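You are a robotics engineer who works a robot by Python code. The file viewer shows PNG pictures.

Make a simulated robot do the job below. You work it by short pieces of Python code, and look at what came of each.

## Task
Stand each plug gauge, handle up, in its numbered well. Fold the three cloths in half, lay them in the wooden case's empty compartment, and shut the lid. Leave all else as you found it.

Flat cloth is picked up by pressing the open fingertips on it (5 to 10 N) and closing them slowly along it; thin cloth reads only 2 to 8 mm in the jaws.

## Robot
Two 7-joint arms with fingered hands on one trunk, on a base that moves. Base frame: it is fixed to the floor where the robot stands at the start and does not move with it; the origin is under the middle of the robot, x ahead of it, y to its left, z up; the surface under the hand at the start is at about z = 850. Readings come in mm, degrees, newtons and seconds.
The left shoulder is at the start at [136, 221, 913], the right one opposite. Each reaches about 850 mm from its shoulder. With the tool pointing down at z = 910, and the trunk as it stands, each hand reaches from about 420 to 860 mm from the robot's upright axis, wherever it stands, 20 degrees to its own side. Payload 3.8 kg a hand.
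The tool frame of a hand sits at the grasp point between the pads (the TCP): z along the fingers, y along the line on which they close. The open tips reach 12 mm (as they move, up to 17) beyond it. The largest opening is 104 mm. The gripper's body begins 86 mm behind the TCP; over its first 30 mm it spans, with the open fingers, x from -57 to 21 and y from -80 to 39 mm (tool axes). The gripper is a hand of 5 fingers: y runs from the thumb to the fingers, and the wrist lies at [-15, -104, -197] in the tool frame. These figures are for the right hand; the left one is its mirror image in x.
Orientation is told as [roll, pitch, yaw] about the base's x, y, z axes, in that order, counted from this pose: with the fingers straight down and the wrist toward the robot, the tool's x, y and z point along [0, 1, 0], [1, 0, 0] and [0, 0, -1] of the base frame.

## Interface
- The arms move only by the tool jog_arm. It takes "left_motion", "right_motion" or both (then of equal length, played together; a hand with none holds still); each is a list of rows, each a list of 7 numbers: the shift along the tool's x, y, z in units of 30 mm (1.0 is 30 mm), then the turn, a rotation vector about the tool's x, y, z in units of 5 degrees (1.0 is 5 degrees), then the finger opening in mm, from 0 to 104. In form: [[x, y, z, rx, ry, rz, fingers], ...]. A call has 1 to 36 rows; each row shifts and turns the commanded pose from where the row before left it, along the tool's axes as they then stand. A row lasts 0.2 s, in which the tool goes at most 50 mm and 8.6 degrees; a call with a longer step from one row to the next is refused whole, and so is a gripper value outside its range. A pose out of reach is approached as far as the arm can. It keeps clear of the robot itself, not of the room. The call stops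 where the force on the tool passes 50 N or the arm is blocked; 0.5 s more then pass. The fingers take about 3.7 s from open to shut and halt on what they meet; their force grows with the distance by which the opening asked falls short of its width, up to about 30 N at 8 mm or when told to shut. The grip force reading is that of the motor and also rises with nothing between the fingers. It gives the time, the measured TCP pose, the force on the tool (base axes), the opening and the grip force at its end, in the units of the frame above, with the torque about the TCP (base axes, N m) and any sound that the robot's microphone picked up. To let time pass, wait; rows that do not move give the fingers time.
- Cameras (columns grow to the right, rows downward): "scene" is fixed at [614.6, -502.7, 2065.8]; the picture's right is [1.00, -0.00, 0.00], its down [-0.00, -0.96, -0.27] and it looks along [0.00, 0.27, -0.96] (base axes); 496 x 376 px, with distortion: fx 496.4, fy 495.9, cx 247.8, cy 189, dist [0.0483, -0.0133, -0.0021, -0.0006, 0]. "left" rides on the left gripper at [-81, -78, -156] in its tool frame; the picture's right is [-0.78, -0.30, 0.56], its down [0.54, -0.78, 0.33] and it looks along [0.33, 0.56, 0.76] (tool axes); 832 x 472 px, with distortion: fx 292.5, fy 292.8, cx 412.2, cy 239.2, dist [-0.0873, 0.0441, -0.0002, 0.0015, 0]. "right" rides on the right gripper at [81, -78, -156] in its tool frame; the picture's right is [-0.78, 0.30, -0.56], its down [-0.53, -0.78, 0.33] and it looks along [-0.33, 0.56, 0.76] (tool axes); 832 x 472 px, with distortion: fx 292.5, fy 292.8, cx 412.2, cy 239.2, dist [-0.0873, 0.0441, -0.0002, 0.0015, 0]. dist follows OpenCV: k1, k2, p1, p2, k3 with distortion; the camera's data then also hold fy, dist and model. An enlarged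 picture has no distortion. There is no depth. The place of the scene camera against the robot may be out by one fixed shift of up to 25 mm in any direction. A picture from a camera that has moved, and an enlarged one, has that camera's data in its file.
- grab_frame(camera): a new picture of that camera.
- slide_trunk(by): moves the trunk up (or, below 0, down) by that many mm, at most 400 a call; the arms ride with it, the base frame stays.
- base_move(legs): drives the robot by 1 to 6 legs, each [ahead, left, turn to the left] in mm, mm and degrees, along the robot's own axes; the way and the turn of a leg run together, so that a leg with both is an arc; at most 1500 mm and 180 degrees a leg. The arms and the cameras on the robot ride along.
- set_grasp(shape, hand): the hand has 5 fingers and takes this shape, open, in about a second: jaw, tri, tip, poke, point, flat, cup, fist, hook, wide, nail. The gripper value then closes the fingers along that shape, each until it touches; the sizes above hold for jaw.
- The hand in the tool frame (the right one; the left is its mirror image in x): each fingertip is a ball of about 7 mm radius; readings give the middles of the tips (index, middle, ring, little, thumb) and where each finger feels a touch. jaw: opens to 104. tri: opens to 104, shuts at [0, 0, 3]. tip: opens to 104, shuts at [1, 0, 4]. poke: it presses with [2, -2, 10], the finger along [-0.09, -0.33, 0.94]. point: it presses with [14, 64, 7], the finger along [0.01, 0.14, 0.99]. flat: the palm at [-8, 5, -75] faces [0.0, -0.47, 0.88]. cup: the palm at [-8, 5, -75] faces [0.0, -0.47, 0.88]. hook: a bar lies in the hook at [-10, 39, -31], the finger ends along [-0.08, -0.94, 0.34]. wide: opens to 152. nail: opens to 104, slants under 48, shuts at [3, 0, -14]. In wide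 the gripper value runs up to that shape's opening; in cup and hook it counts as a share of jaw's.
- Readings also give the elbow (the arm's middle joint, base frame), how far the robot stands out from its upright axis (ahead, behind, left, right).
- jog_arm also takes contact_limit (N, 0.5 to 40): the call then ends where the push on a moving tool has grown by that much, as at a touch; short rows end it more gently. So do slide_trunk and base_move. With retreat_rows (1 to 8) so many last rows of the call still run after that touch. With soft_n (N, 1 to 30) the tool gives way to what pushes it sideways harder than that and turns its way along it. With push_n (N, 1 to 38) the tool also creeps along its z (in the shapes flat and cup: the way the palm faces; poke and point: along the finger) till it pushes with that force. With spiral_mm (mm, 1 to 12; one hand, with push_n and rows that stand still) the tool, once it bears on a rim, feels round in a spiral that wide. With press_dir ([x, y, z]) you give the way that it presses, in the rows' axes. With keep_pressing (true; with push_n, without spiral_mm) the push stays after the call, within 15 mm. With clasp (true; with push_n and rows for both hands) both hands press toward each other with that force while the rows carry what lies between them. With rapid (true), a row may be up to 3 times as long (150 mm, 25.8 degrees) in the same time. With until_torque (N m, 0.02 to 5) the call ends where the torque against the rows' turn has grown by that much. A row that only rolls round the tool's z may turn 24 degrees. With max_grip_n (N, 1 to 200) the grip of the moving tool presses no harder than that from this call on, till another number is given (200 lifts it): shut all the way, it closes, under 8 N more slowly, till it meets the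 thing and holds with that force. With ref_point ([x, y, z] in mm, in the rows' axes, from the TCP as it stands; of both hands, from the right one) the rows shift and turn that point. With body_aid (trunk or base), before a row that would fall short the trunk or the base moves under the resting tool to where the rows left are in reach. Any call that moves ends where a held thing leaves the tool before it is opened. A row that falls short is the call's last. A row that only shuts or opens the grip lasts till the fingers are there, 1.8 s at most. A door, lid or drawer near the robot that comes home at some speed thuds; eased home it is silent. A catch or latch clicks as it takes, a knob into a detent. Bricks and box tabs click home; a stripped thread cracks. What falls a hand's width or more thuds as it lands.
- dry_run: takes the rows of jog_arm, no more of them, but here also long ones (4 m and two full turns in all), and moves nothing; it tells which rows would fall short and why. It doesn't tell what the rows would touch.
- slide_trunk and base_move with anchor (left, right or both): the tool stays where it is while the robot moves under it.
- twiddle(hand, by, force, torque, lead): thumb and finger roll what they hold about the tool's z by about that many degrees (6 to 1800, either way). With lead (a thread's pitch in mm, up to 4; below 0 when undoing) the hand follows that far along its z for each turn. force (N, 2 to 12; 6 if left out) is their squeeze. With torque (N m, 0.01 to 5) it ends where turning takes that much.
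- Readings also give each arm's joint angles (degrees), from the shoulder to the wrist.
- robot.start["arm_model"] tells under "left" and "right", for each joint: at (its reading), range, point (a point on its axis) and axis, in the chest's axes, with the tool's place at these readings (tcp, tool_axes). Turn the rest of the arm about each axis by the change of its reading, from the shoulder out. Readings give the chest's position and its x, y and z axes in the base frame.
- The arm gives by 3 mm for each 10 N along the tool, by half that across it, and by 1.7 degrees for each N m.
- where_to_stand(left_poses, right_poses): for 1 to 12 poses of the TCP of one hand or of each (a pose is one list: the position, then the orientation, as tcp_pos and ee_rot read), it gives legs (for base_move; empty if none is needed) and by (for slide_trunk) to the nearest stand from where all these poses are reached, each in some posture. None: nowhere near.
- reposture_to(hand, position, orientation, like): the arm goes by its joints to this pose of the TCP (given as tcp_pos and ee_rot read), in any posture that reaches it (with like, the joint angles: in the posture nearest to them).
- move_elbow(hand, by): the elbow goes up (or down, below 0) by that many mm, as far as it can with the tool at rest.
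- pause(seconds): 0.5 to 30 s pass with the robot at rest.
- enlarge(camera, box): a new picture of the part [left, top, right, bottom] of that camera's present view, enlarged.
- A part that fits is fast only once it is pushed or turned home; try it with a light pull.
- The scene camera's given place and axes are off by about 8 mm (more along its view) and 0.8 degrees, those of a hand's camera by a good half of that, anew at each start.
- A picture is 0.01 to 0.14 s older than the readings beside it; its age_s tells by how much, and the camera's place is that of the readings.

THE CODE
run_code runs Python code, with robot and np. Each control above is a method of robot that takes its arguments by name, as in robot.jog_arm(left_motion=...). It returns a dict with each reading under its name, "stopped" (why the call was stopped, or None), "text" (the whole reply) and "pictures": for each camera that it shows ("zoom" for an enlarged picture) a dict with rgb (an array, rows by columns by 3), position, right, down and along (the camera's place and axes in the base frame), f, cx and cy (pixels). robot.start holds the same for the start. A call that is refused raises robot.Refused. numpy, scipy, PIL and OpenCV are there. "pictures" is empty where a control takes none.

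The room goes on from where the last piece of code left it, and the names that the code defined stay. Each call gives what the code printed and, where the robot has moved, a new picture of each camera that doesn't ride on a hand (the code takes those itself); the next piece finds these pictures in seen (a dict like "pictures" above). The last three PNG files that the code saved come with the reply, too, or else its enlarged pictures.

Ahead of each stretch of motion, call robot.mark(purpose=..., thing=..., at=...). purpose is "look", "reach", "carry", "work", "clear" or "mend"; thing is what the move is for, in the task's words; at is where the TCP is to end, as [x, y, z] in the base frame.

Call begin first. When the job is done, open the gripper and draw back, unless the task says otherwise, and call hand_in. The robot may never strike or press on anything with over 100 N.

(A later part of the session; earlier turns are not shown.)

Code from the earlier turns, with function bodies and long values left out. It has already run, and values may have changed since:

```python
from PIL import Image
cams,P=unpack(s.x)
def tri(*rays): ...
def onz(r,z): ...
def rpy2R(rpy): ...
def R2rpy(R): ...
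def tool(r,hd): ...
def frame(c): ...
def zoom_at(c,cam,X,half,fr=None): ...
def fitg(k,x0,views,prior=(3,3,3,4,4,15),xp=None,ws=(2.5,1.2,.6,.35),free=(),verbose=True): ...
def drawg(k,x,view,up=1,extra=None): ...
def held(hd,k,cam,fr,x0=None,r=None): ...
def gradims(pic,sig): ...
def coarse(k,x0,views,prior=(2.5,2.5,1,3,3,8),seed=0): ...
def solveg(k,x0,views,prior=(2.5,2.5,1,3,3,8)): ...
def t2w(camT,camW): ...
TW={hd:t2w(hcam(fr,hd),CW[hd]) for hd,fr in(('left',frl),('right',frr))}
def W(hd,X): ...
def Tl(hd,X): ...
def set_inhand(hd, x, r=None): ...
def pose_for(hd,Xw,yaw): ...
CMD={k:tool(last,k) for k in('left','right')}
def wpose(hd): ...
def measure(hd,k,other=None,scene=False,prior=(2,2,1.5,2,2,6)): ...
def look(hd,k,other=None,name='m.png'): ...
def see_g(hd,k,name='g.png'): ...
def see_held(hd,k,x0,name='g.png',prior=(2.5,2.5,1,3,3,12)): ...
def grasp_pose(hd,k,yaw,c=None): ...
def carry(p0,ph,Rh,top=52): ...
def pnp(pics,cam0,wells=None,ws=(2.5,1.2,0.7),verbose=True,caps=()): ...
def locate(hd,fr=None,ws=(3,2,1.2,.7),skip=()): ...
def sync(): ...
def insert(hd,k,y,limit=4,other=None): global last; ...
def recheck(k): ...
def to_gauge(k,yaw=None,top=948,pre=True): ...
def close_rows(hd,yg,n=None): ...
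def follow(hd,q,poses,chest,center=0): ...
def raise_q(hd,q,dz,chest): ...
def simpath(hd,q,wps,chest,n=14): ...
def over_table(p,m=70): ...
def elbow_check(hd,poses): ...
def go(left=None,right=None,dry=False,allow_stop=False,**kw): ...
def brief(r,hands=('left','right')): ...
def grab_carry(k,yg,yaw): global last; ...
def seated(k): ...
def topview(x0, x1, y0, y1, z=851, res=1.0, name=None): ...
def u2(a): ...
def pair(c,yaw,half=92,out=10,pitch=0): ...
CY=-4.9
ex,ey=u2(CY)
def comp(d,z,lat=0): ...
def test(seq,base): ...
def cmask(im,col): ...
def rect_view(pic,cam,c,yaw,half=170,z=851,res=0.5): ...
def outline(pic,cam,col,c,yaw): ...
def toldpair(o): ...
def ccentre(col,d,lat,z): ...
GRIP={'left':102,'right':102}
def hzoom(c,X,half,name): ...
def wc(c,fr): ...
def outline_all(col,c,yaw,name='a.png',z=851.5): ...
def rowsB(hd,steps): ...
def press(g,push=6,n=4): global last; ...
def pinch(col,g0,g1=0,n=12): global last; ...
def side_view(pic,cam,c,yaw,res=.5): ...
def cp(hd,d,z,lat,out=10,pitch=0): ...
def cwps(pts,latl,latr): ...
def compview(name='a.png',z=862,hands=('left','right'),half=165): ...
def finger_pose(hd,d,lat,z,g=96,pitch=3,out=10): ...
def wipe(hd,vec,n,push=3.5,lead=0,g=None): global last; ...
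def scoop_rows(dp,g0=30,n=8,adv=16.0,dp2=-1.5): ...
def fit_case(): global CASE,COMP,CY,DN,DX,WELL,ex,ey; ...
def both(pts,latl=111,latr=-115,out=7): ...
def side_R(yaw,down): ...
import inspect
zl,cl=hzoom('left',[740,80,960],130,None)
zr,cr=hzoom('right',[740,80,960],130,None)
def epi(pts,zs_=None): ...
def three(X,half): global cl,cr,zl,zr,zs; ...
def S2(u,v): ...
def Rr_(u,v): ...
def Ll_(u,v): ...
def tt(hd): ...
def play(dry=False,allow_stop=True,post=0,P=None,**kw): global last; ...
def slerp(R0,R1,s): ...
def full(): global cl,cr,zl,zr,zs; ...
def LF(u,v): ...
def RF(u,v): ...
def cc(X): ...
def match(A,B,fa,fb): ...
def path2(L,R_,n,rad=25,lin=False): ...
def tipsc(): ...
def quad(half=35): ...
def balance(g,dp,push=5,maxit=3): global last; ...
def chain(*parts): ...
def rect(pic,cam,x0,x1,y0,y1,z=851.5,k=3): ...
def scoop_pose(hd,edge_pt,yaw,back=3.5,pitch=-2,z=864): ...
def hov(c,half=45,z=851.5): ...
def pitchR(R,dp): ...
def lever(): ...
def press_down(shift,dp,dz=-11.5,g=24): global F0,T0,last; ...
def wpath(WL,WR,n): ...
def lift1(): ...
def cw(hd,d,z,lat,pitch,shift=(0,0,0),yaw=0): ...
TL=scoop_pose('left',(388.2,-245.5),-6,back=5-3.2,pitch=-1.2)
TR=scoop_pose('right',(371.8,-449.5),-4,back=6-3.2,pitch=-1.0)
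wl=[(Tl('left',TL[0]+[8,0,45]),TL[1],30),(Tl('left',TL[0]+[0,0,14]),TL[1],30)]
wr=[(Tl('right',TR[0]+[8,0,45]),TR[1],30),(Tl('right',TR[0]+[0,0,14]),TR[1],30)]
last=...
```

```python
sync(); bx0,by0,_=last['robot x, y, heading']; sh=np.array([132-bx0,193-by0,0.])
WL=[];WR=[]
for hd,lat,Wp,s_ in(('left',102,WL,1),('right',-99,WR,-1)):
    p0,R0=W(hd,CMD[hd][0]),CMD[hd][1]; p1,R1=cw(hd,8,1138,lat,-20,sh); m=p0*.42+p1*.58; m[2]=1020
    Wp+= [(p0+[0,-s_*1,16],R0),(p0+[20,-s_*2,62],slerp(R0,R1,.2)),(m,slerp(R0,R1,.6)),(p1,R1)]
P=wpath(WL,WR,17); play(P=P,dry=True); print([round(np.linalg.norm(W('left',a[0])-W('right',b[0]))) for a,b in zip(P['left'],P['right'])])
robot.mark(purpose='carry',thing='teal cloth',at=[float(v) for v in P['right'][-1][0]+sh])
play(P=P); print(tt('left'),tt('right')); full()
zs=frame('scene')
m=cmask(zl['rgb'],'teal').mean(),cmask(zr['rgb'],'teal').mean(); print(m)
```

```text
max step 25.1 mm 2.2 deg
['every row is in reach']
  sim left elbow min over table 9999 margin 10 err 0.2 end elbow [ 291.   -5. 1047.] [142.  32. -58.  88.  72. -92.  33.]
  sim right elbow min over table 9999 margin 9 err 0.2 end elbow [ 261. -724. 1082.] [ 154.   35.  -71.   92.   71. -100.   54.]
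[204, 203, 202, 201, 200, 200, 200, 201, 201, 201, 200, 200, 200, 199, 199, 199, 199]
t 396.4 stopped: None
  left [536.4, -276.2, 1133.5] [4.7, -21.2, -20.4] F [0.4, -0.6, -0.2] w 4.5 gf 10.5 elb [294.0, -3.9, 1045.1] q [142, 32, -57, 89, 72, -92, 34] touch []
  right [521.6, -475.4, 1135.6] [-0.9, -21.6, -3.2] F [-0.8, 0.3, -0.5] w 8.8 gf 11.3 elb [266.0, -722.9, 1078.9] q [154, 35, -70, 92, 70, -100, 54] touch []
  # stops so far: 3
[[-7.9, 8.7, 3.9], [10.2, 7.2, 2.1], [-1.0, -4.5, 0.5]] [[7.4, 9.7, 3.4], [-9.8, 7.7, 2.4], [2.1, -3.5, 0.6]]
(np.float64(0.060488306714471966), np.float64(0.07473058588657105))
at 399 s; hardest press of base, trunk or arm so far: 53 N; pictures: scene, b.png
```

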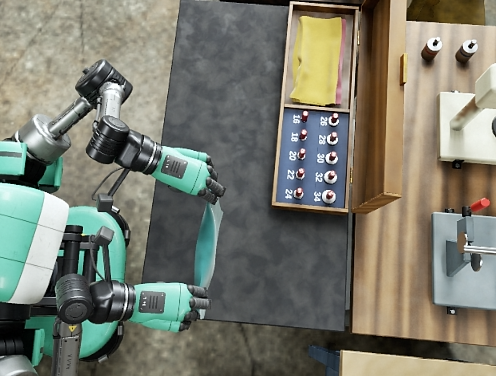

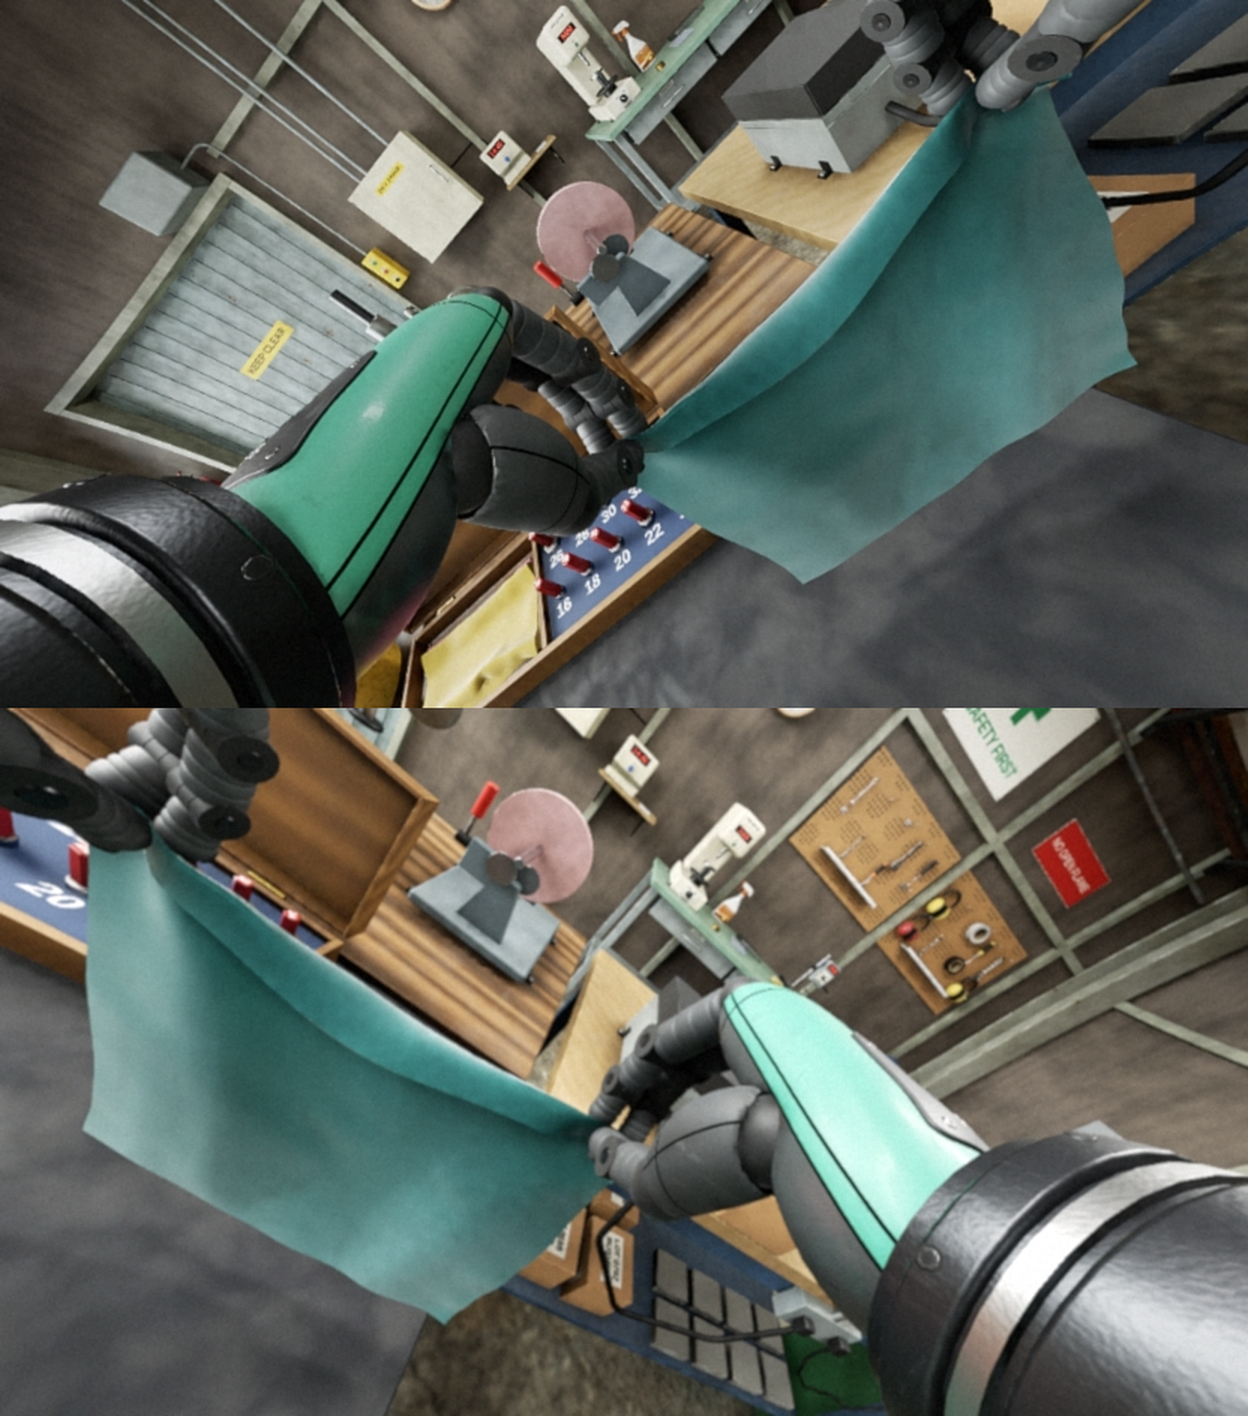

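```python
print(CY,ex,ey); print(R2rpy(WL[-1][1]),R2rpy(WR[-1][1]),WL[-1][0],WR[-1][0]); print(R2rpy(P['left'][-1][1]),P['left'][-1][0],R2rpy(P['right'][-1][1]),P['right'][-1][0])
print(TW['left'],TW['right']); print(last['robot x, y, heading']); print([l for l in last['text'].split('\n') if not l.startswith(('left_','right_'))])
```

```text
-6.166215821265972 [ 1.  -0.1  0. ] [0.1 1.  0. ]
[  3.1 -19.7 -16. ] [ -2.5 -19.8   1.3] [ 541.1 -274.  1137.2] [ 520.7 -472.8 1139. ]
[  3.1 -19.7 -16. ] [ 534.7 -275.6 1136.7] [ -2.5 -19.8   1.3] [ 518.8 -475.4 1138.6]
(array([[ 1., -0.,  0.],
       [ 0.,  1.,  0.],
       [-0., -0.,  1.]]), array([-3.1, -5. ,  3.1])) (array([[ 1., -0., -0.],
       [ 0.,  1.,  0.],
       [ 0., -0.,  1.]]), array([ 1.7, -3.3, -1.8]))
[-67.4, -357.9, 0.2]
['clock: 396.4', "left joints allow a turn about the tool's z of: [90.0, -80.0]", "right joints allow a turn about the tool's z of: [50.0, -120.0]", 'trunk travel left (down, up): [-36.0, 421.0]', 'robot x, y, heading: [-67.4, -357.9, 0.2]', 'stands out: [650.0, 390.0, 430.0, 440.0]', 'chest position: [31.4, -359.1, 933.6]', 'chest axes: [[0.8957, 0.0015, -0.4447], [-0.0017, 1.0, 0.0], [0.4447, 0.0007, 0.8957]]', 'hardest press of base, trunk or arm so far: 53 N', 'stops so far: 3']
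at 399 s; hardest press of base, trunk or arm so far: 53 N; pictures: none, as the robot has not moved
```

```python
r_=robot.grab_frame(camera='left'); print([ (k,v) for k,v in r_.items() if k not in('text','pictures')][:8])
for hd in('left','right'):
    f_=frame(hd); p,R=tool(last,hd); sg=-1 if hd=='left' else 1
    print(hd,'cam from last',(p+R@np.array([81*sg,-78,-156.])).round(1),'cam in picture',np.array(f_['position']).round(1), 'CMD',R2rpy(CMD[hd][1]),CMD[hd][0])
print(R2rpy(cp('left',8,1138,102,7,-20)[1]), R2rpy(cp('right',8,1138,102,7,-20)[1])); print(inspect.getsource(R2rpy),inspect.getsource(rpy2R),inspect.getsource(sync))
print([R2rpy(w[1]) for w in WL])
```

```text
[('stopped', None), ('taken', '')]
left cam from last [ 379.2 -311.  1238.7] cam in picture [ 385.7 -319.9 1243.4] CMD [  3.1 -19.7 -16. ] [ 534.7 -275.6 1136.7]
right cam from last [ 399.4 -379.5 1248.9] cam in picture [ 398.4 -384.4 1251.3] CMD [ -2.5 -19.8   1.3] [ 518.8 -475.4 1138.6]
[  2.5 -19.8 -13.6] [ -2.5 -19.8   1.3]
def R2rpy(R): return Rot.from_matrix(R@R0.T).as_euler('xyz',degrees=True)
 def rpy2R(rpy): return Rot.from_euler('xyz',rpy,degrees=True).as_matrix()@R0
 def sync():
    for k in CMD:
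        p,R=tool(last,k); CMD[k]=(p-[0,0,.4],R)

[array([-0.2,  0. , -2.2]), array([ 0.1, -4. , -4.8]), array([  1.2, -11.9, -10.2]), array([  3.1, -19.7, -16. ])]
at 399 s; hardest press of base, trunk or arm so far: 53 N; pictures: none, as the robot has not moved
```

```python
R0=np.array([[0,1,0],[1,0,0],[0,0,-1.]]); sync(); print(R2rpy(CMD['left'][1]),R2rpy(CMD['right'][1]),R2rpy(cp('left',8,1138,102,7,-20)[1]))
robot.mark(purpose='carry',thing='teal cloth',at=[722,77,1136])
last=robot.base_move(legs=[[203,551,0]]); sync(); brief(last); print(last['robot x, y, heading']); tipsc(); print(tt('left'),tt('right'))
```

```text
[  4.7 -21.2 -20.4] [ -0.9 -21.6  -3.2] [  2.5 -19.8 -13.6]
t 402.6 stopped: None
  left [738.4, 271.1, 1132.9] [4.7, -21.2, -20.3] F [0.5, -0.6, -0.2] w 4.5 gf 10.9 elb [495.1, 541.8, 1044.1] q [142, 32, -58, 89, 72, -92, 34] touch []
  right [724.0, 71.3, 1135.3] [-1.3, -21.6, -2.9] F [-0.7, 0.2, -0.4] w 8.8 gf 11.0 elb [468.0, -177.1, 1079.1] q [154, 35, -71, 92, 70, -100, 54] touch []
  # stops so far: 3
[133.7, 185.5, 0.3]
left [   8.7   98.8 1129.8] [[16.3, 89.2, 1128.7], [18.1, 107.2, 1131.1], [4.6, 98.8, 1127.6]] [0.05, 0.04, 0.05]
right [  11.2  -99.4 1135.8] [[21.0, -91.4, 1136.1], [19.8, -108.7, 1136.7], [8.1, -97.5, 1133.9]] [0.01, -0.09, -0.01]
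[[-7.9, 8.7, 3.9], [10.2, 7.2, 2.1], [-1.0, -4.5, 0.5]] [[7.4, 9.7, 3.4], [-9.8, 7.7, 2.4], [2.1, -3.5, 0.6]]
at 403 s; hardest press of base, trunk or arm so far: 53 N; pictures: scene
```

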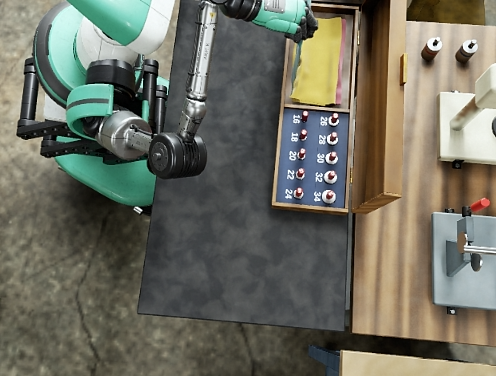

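```python
full(); zs=zoom_at('scene',cams['S'],comp(35,930,-60),130); Image.fromarray(zs['rgb']).resize((992,750),Image.LANCZOS).save('a.png')
```

```text
at 404 s; hardest press of base, trunk or arm so far: 53 N; pictures: b.png, a.png
```

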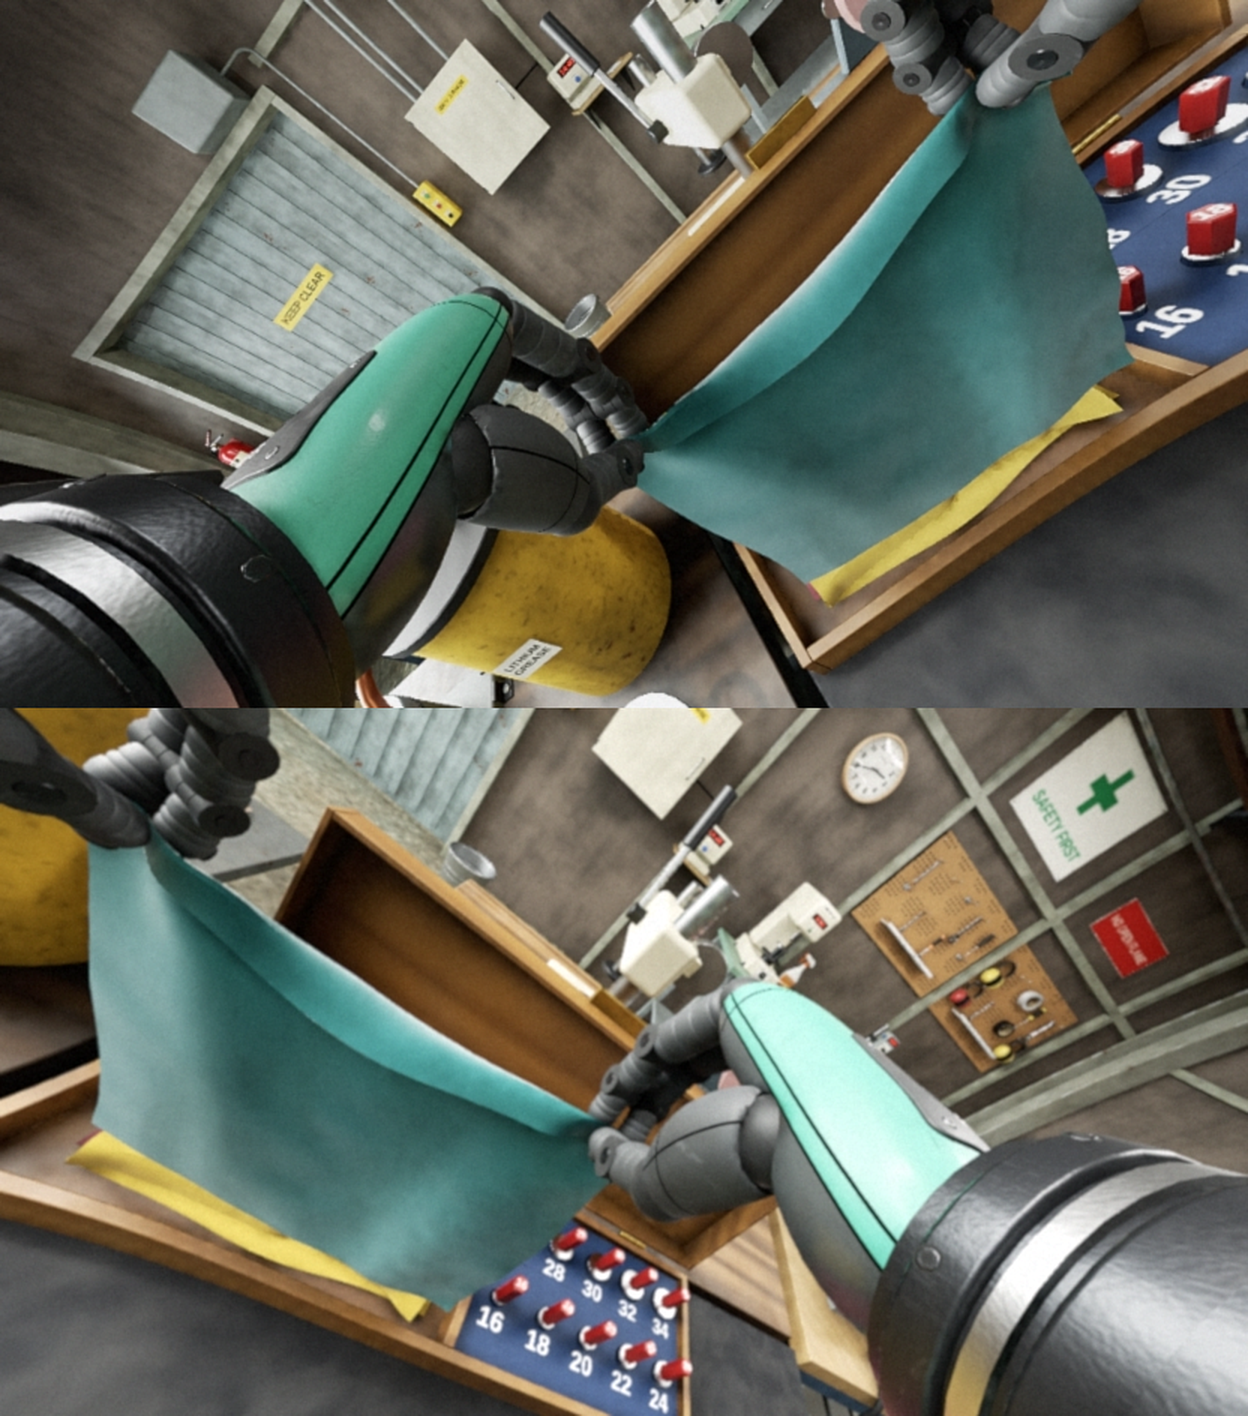

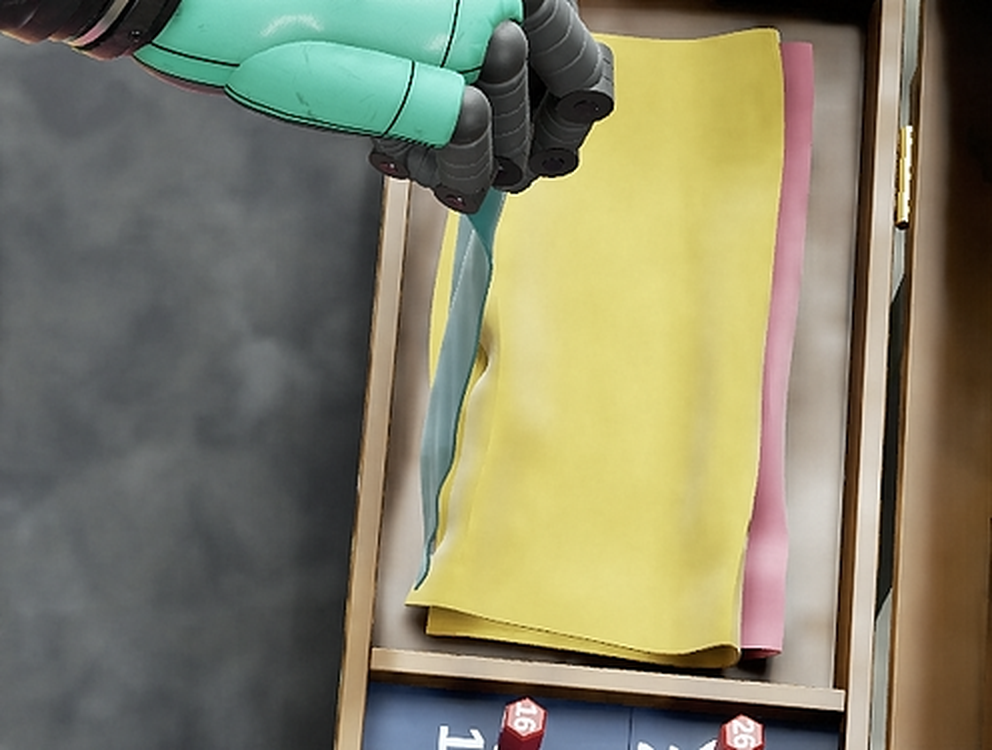

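```python
X,e=tri(LF(1133,360),S2(416,590),RF(448,1310)); print('BR',cc(X),e)
for nm,ry in (('BL-left',LF(806,582)),('BL-right',RF(92,1124)),('mid-left',LF(985,468)),('mid-right',RF(270,1222))): print(nm,[cc(onz(ry,z)).tolist() for z in (X[2]-8,X[2])])
X2,e=tri(LF(1121,410),S2(406,603),RF(414,1320)); print('yellow top right corner',cc(X2),e)
```

```text
BR [  15.4 -131.8  904.4] [1.4, 0.3, 1.7]
BL-left [[29.2, 114.9, 896.4], [25.4, 113.1, 904.4]]
BL-right [[28.8, 118.7, 896.4], [25.3, 115.4, 904.4]]
mid-left [[17.2, -31.8, 896.4], [13.7, -30.3, 904.4]]
mid-right [[19.9, 6.7, 896.4], [16.5, 6.0, 904.4]]
yellow top right corner [  13.6 -118.8  865.4] [1.4, 0.2, 1.3]
at 404 s; hardest press of base, trunk or arm so far: 53 N; pictures: none, as the robot has not moved
```

```python
sync()
W_=[(14,1106,-20),(32,1088,-19),(92,1042,-20),(144,990,-25),(171,958,-29)]
P=path2([(d,z,103,p) for d,z,p in W_],[(d+2*(d<100),z,-96,p) for d,z,p in W_],18)
play(P=P,dry=True)
robot.mark(purpose='work',thing='teal cloth',at=[float(v) for v in P['right'][-1][0]])
play(P=P); print(tt('left'),tt('right'))
compview('a.png',z=874); full()
zs=zoom_at('scene',cams['S'],comp(100,880,-110),60); Image.fromarray(zs['rgb']).resize((992,750),Image.LANCZOS).save('c.png')
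```

```text
max step 18.8 mm 2.7 deg
['every row is in reach']
  sim left elbow min over table 9999 margin 21 err 0.2 end elbow [529. 538. 954.] [122.  32. -70.  86.  48. -65.  43.]
  sim right elbow min over table 984 margin 15 err 0.2 end elbow [ 503. -198.  984.] [132.  40. -83.  94.  47. -70.  57.]
t 408.0 stopped: None
  left [901.3, 256.8, 961.9] [3.7, -28.8, -14.2] F [0.4, -0.8, 0.0] w 4.5 gf 11.0 elb [530.0, 537.1, 951.1] q [122, 31, -69, 86, 48, -65, 42] touch []
  right [883.9, 57.1, 958.6] [-3.6, -28.7, 1.5] F [-1.0, 0.1, -0.2] w 8.8 gf 10.7 elb [504.9, -198.1, 981.1] q [131, 40, -81, 94, 47, -71, 57] touch []
  # stops so far: 3
[[-7.9, 8.7, 3.9], [10.2, 7.2, 2.1], [-1.0, -4.5, 0.5]] [[7.4, 9.7, 3.4], [-9.8, 7.7, 2.4], [2.1, -3.5, 0.6]]
at 408 s; hardest press of base, trunk or arm so far: 53 N; pictures: scene, a.png, b.png, c.png
```

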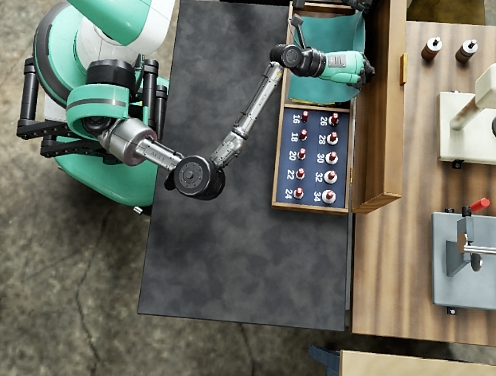

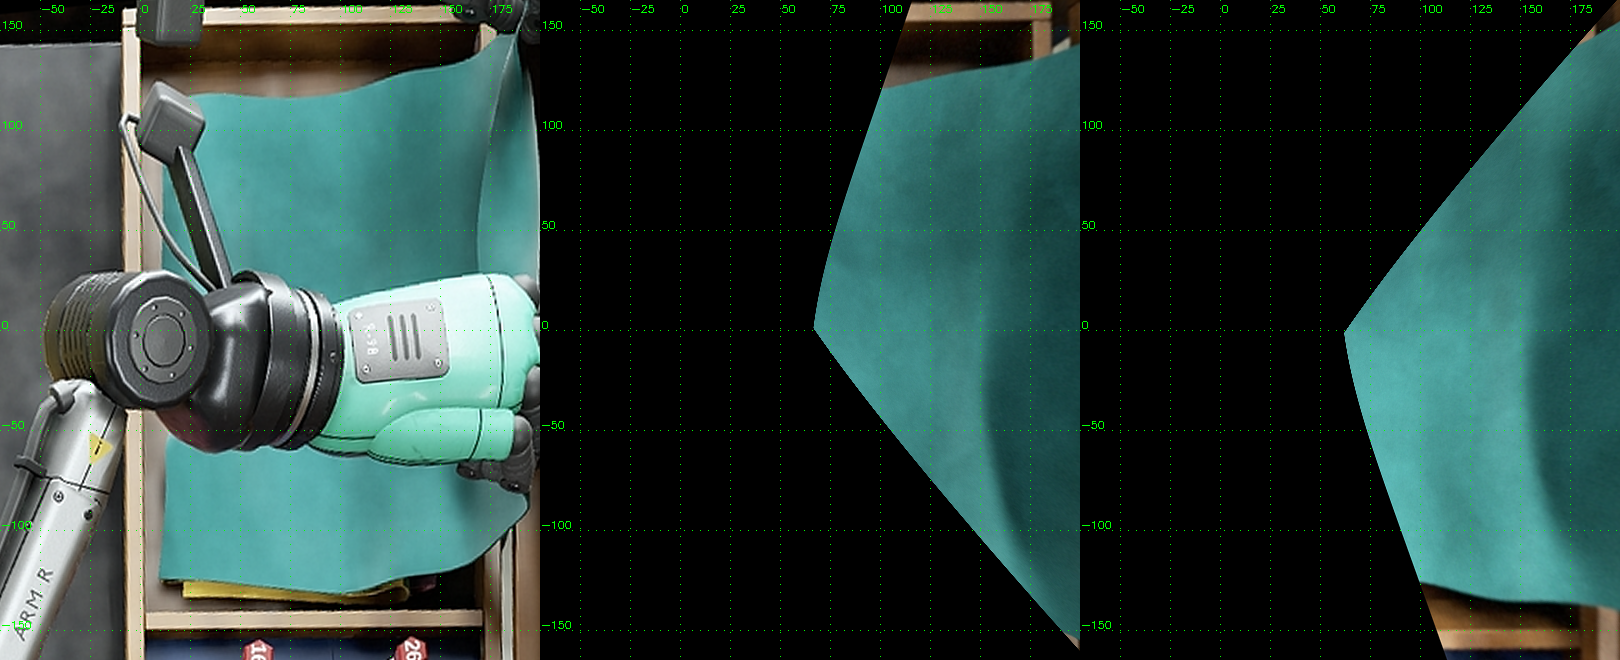

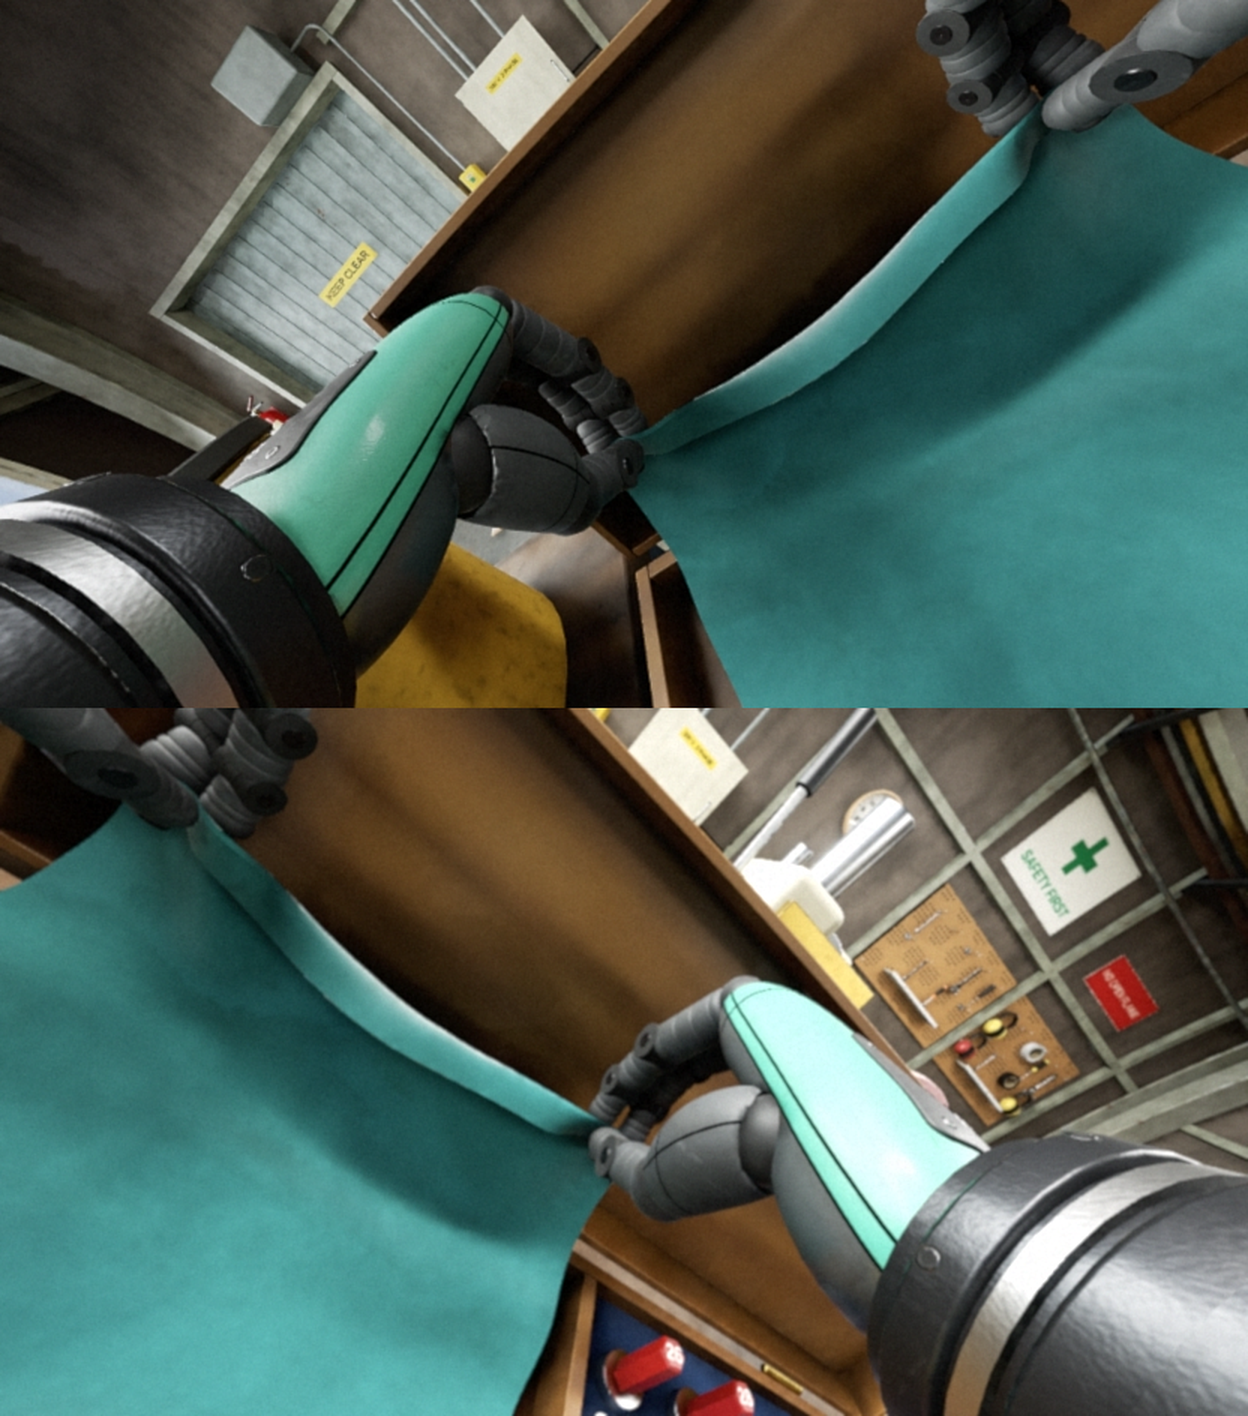

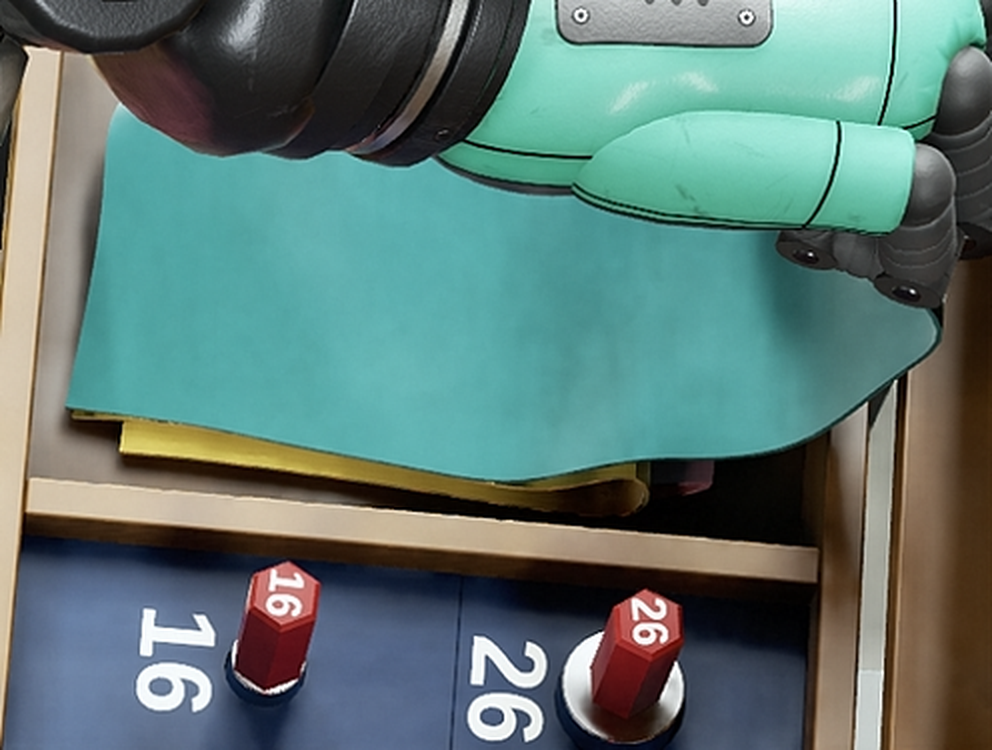

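```python
sync()
W_=[(145,958,-28),(100,949,-26),(65,928,-24),(47,910,-24)]
P=path2([(d,z,101,p) for d,z,p in W_],[(d,z,-98,p) for d,z,p in W_],13)
robot.mark(purpose='work',thing='teal cloth',at=[float(v) for v in P['right'][-1][0]])
play(P=P); print(tt('left'),tt('right'))
compview('a.png',z=878); full()
zs=zoom_at('scene',cams['S'],comp(100,880,-110),60); Image.fromarray(zs['rgb']).resize((992,750),Image.LANCZOS).save('c.png')
```

```text
t 411.0 stopped: None
  left [777.7, 268.9, 912.3] [3.3, -23.8, -13.8] F [0.5, -0.7, 0.1] w 4.5 gf 11.1 elb [490.0, 599.0, 935.1] q [118, 46, -69, 117, 50, -77, 55] touch []
  right [759.5, 68.9, 910.2] [-3.5, -23.9, 1.9] F [-1.1, 0.0, -0.3] w 8.8 gf 11.2 elb [471.0, -240.0, 973.0] q [131, 50, -81, 122, 50, -84, 69] touch []
  # stops so far: 3
[[-7.9, 8.7, 3.9], [10.2, 7.2, 2.1], [-1.0, -4.5, 0.5]] [[7.4, 9.7, 3.4], [-9.8, 7.7, 2.4], [2.1, -3.5, 0.6]]
at 411 s; hardest press of base, trunk or arm so far: 53 N; pictures: scene, a.png, b.png, c.png
```

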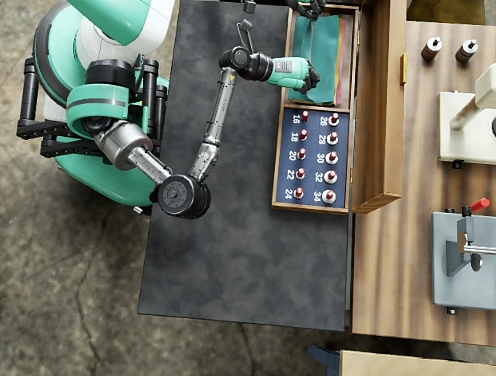

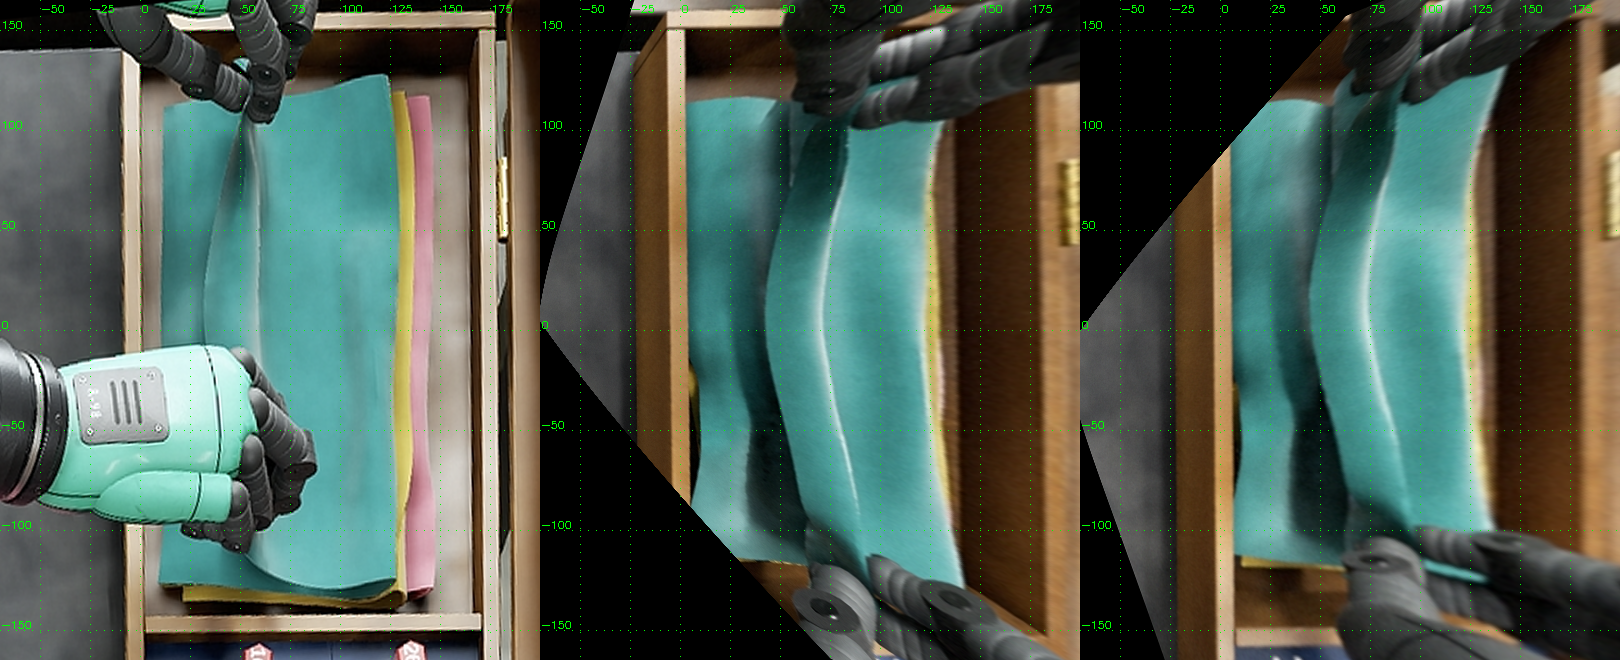

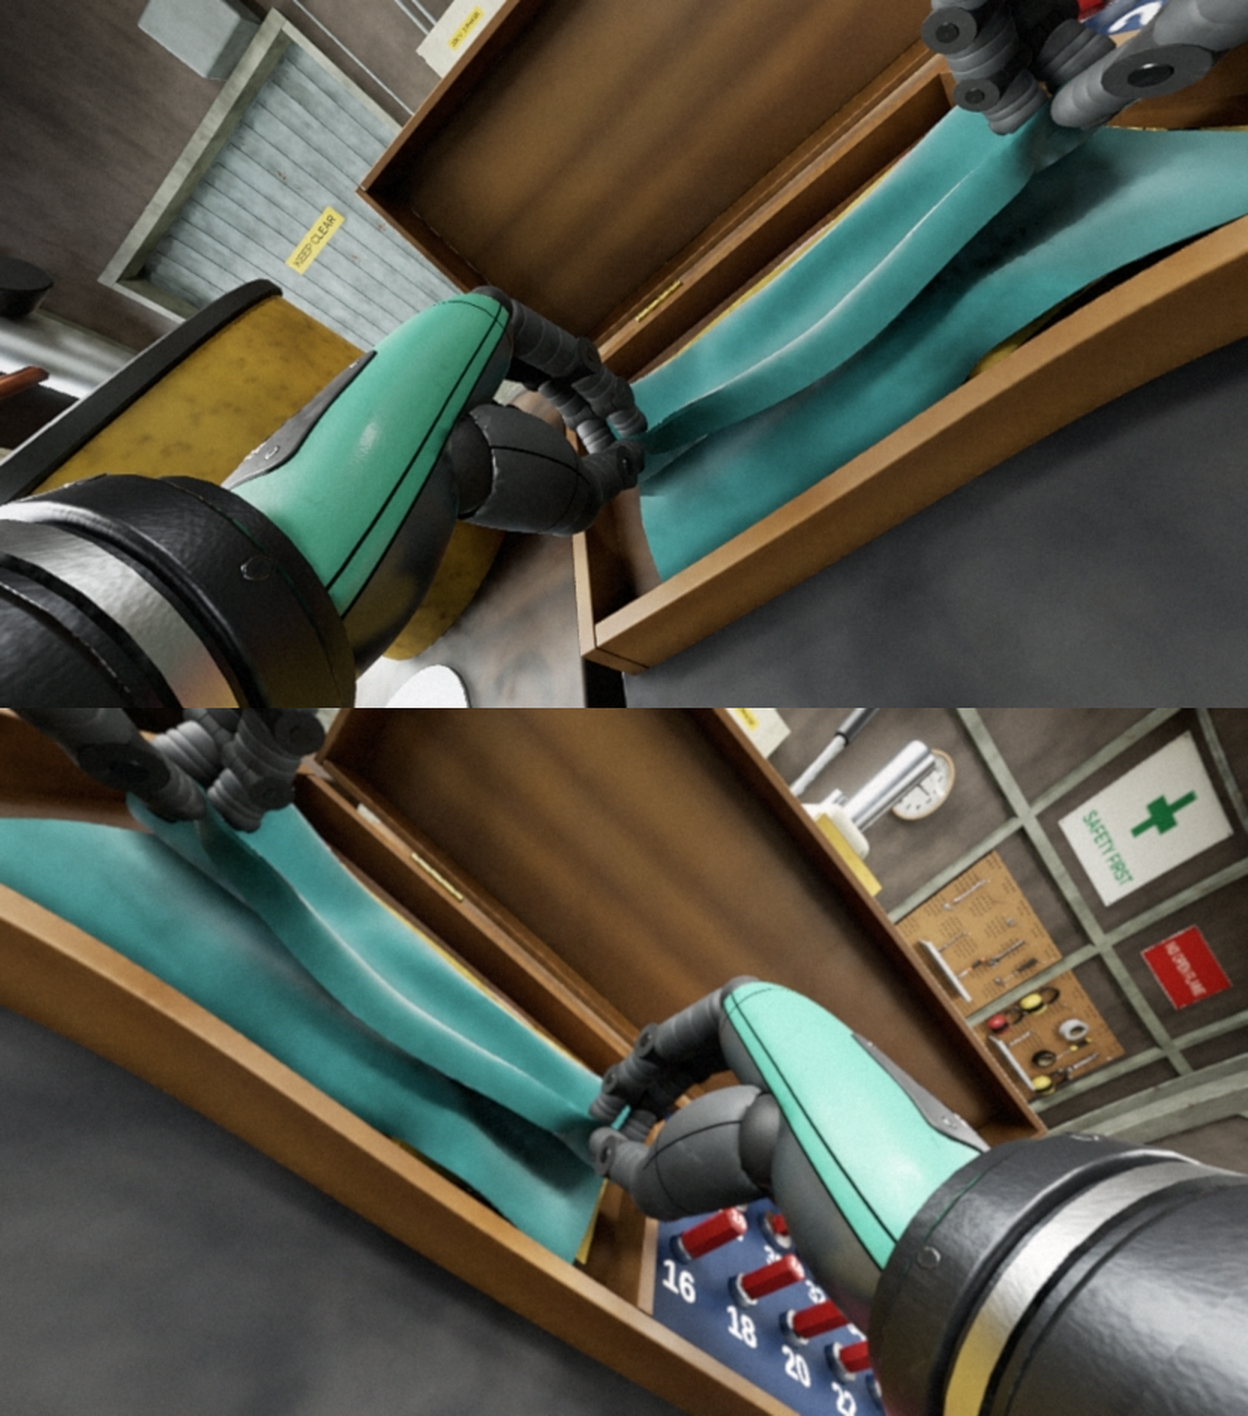

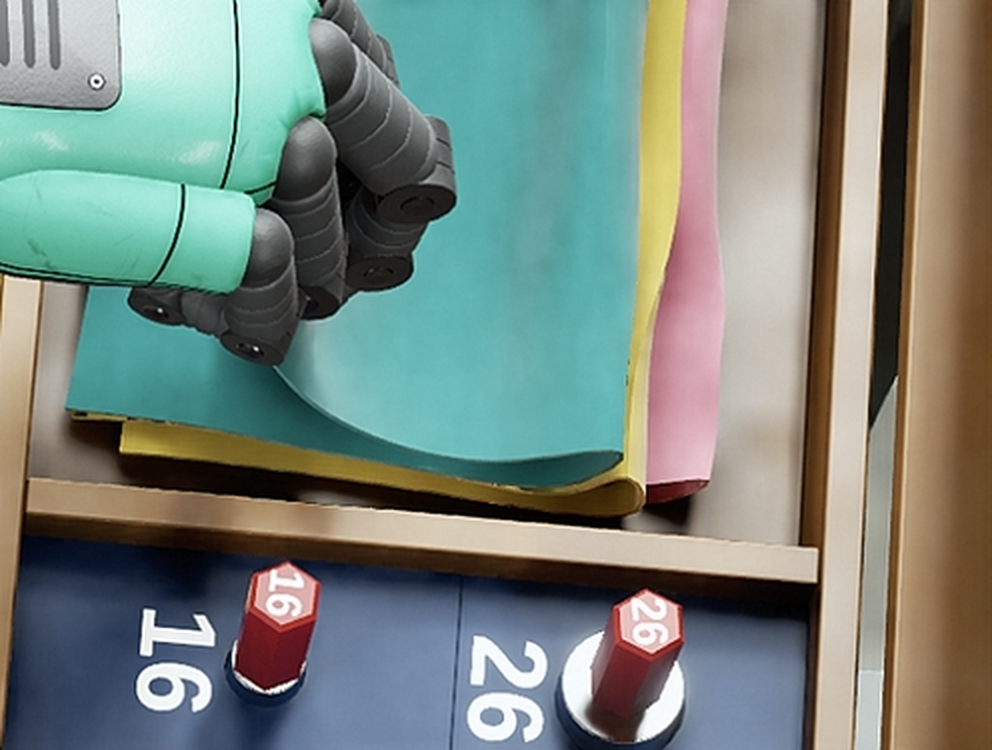

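```python
sync()
P=chain(([(38,904,101,-22),(43,898,101,-18)],[(37,904,-98,-22),(42,898,-98,-18)],4),('grip',28),
        ([(42,920,101,-18,28),(10,960,105,-14,28),(-70,1010,125,-8,28)],[(41,920,-98,-18,28),(30,985,-108,-18,28),(20,1095,-128,-22,34)],11))
play(P=P,dry=True)
robot.mark(purpose='clear',thing='teal cloth',at=[float(v) for v in P['right'][-1][0]])
play(P=P); compview('a.png',z=880); full()
zs=zoom_at('scene',cams['S'],comp(80,880,0),150); Image.fromarray(zs['rgb']).resize((992,750),Image.LANCZOS).save('c.png')
```

```text
max step 29.2 mm 2.8 deg
['every row is in reach']
  sim left elbow min over table 9999 margin 14 err 0.1 end elbow [474. 602. 994.] [ 133.   46.  -57.  113.   81. -101.   50.]
  sim right elbow min over table 973 margin 20 err 0.2 end elbow [ 462. -214. 1046.] [148.  43. -70. 101.  70. -95.  51.]
t 415.8 stopped: None
  left [663.8, 306.9, 1013.3] [0.9, -8.1, -13.1] F [1.0, -0.6, 0.0] w 28.6 gf 0.1 elb [473.2, 601.9, 994.9] q [133, 46, -56, 113, 81, -101, 50] touch []
  right [730.7, 42.9, 1095.0] [-2.6, -21.6, 1.3] F [-1.0, 0.0, -0.1] w 33.1 gf 0.0 elb [462.0, -213.9, 1046.0] q [148, 43, -70, 101, 70, -96, 51] touch []
  # stops so far: 3
at 416 s; hardest press of base, trunk or arm so far: 53 N; pictures: scene, a.png, b.png, c.png
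```

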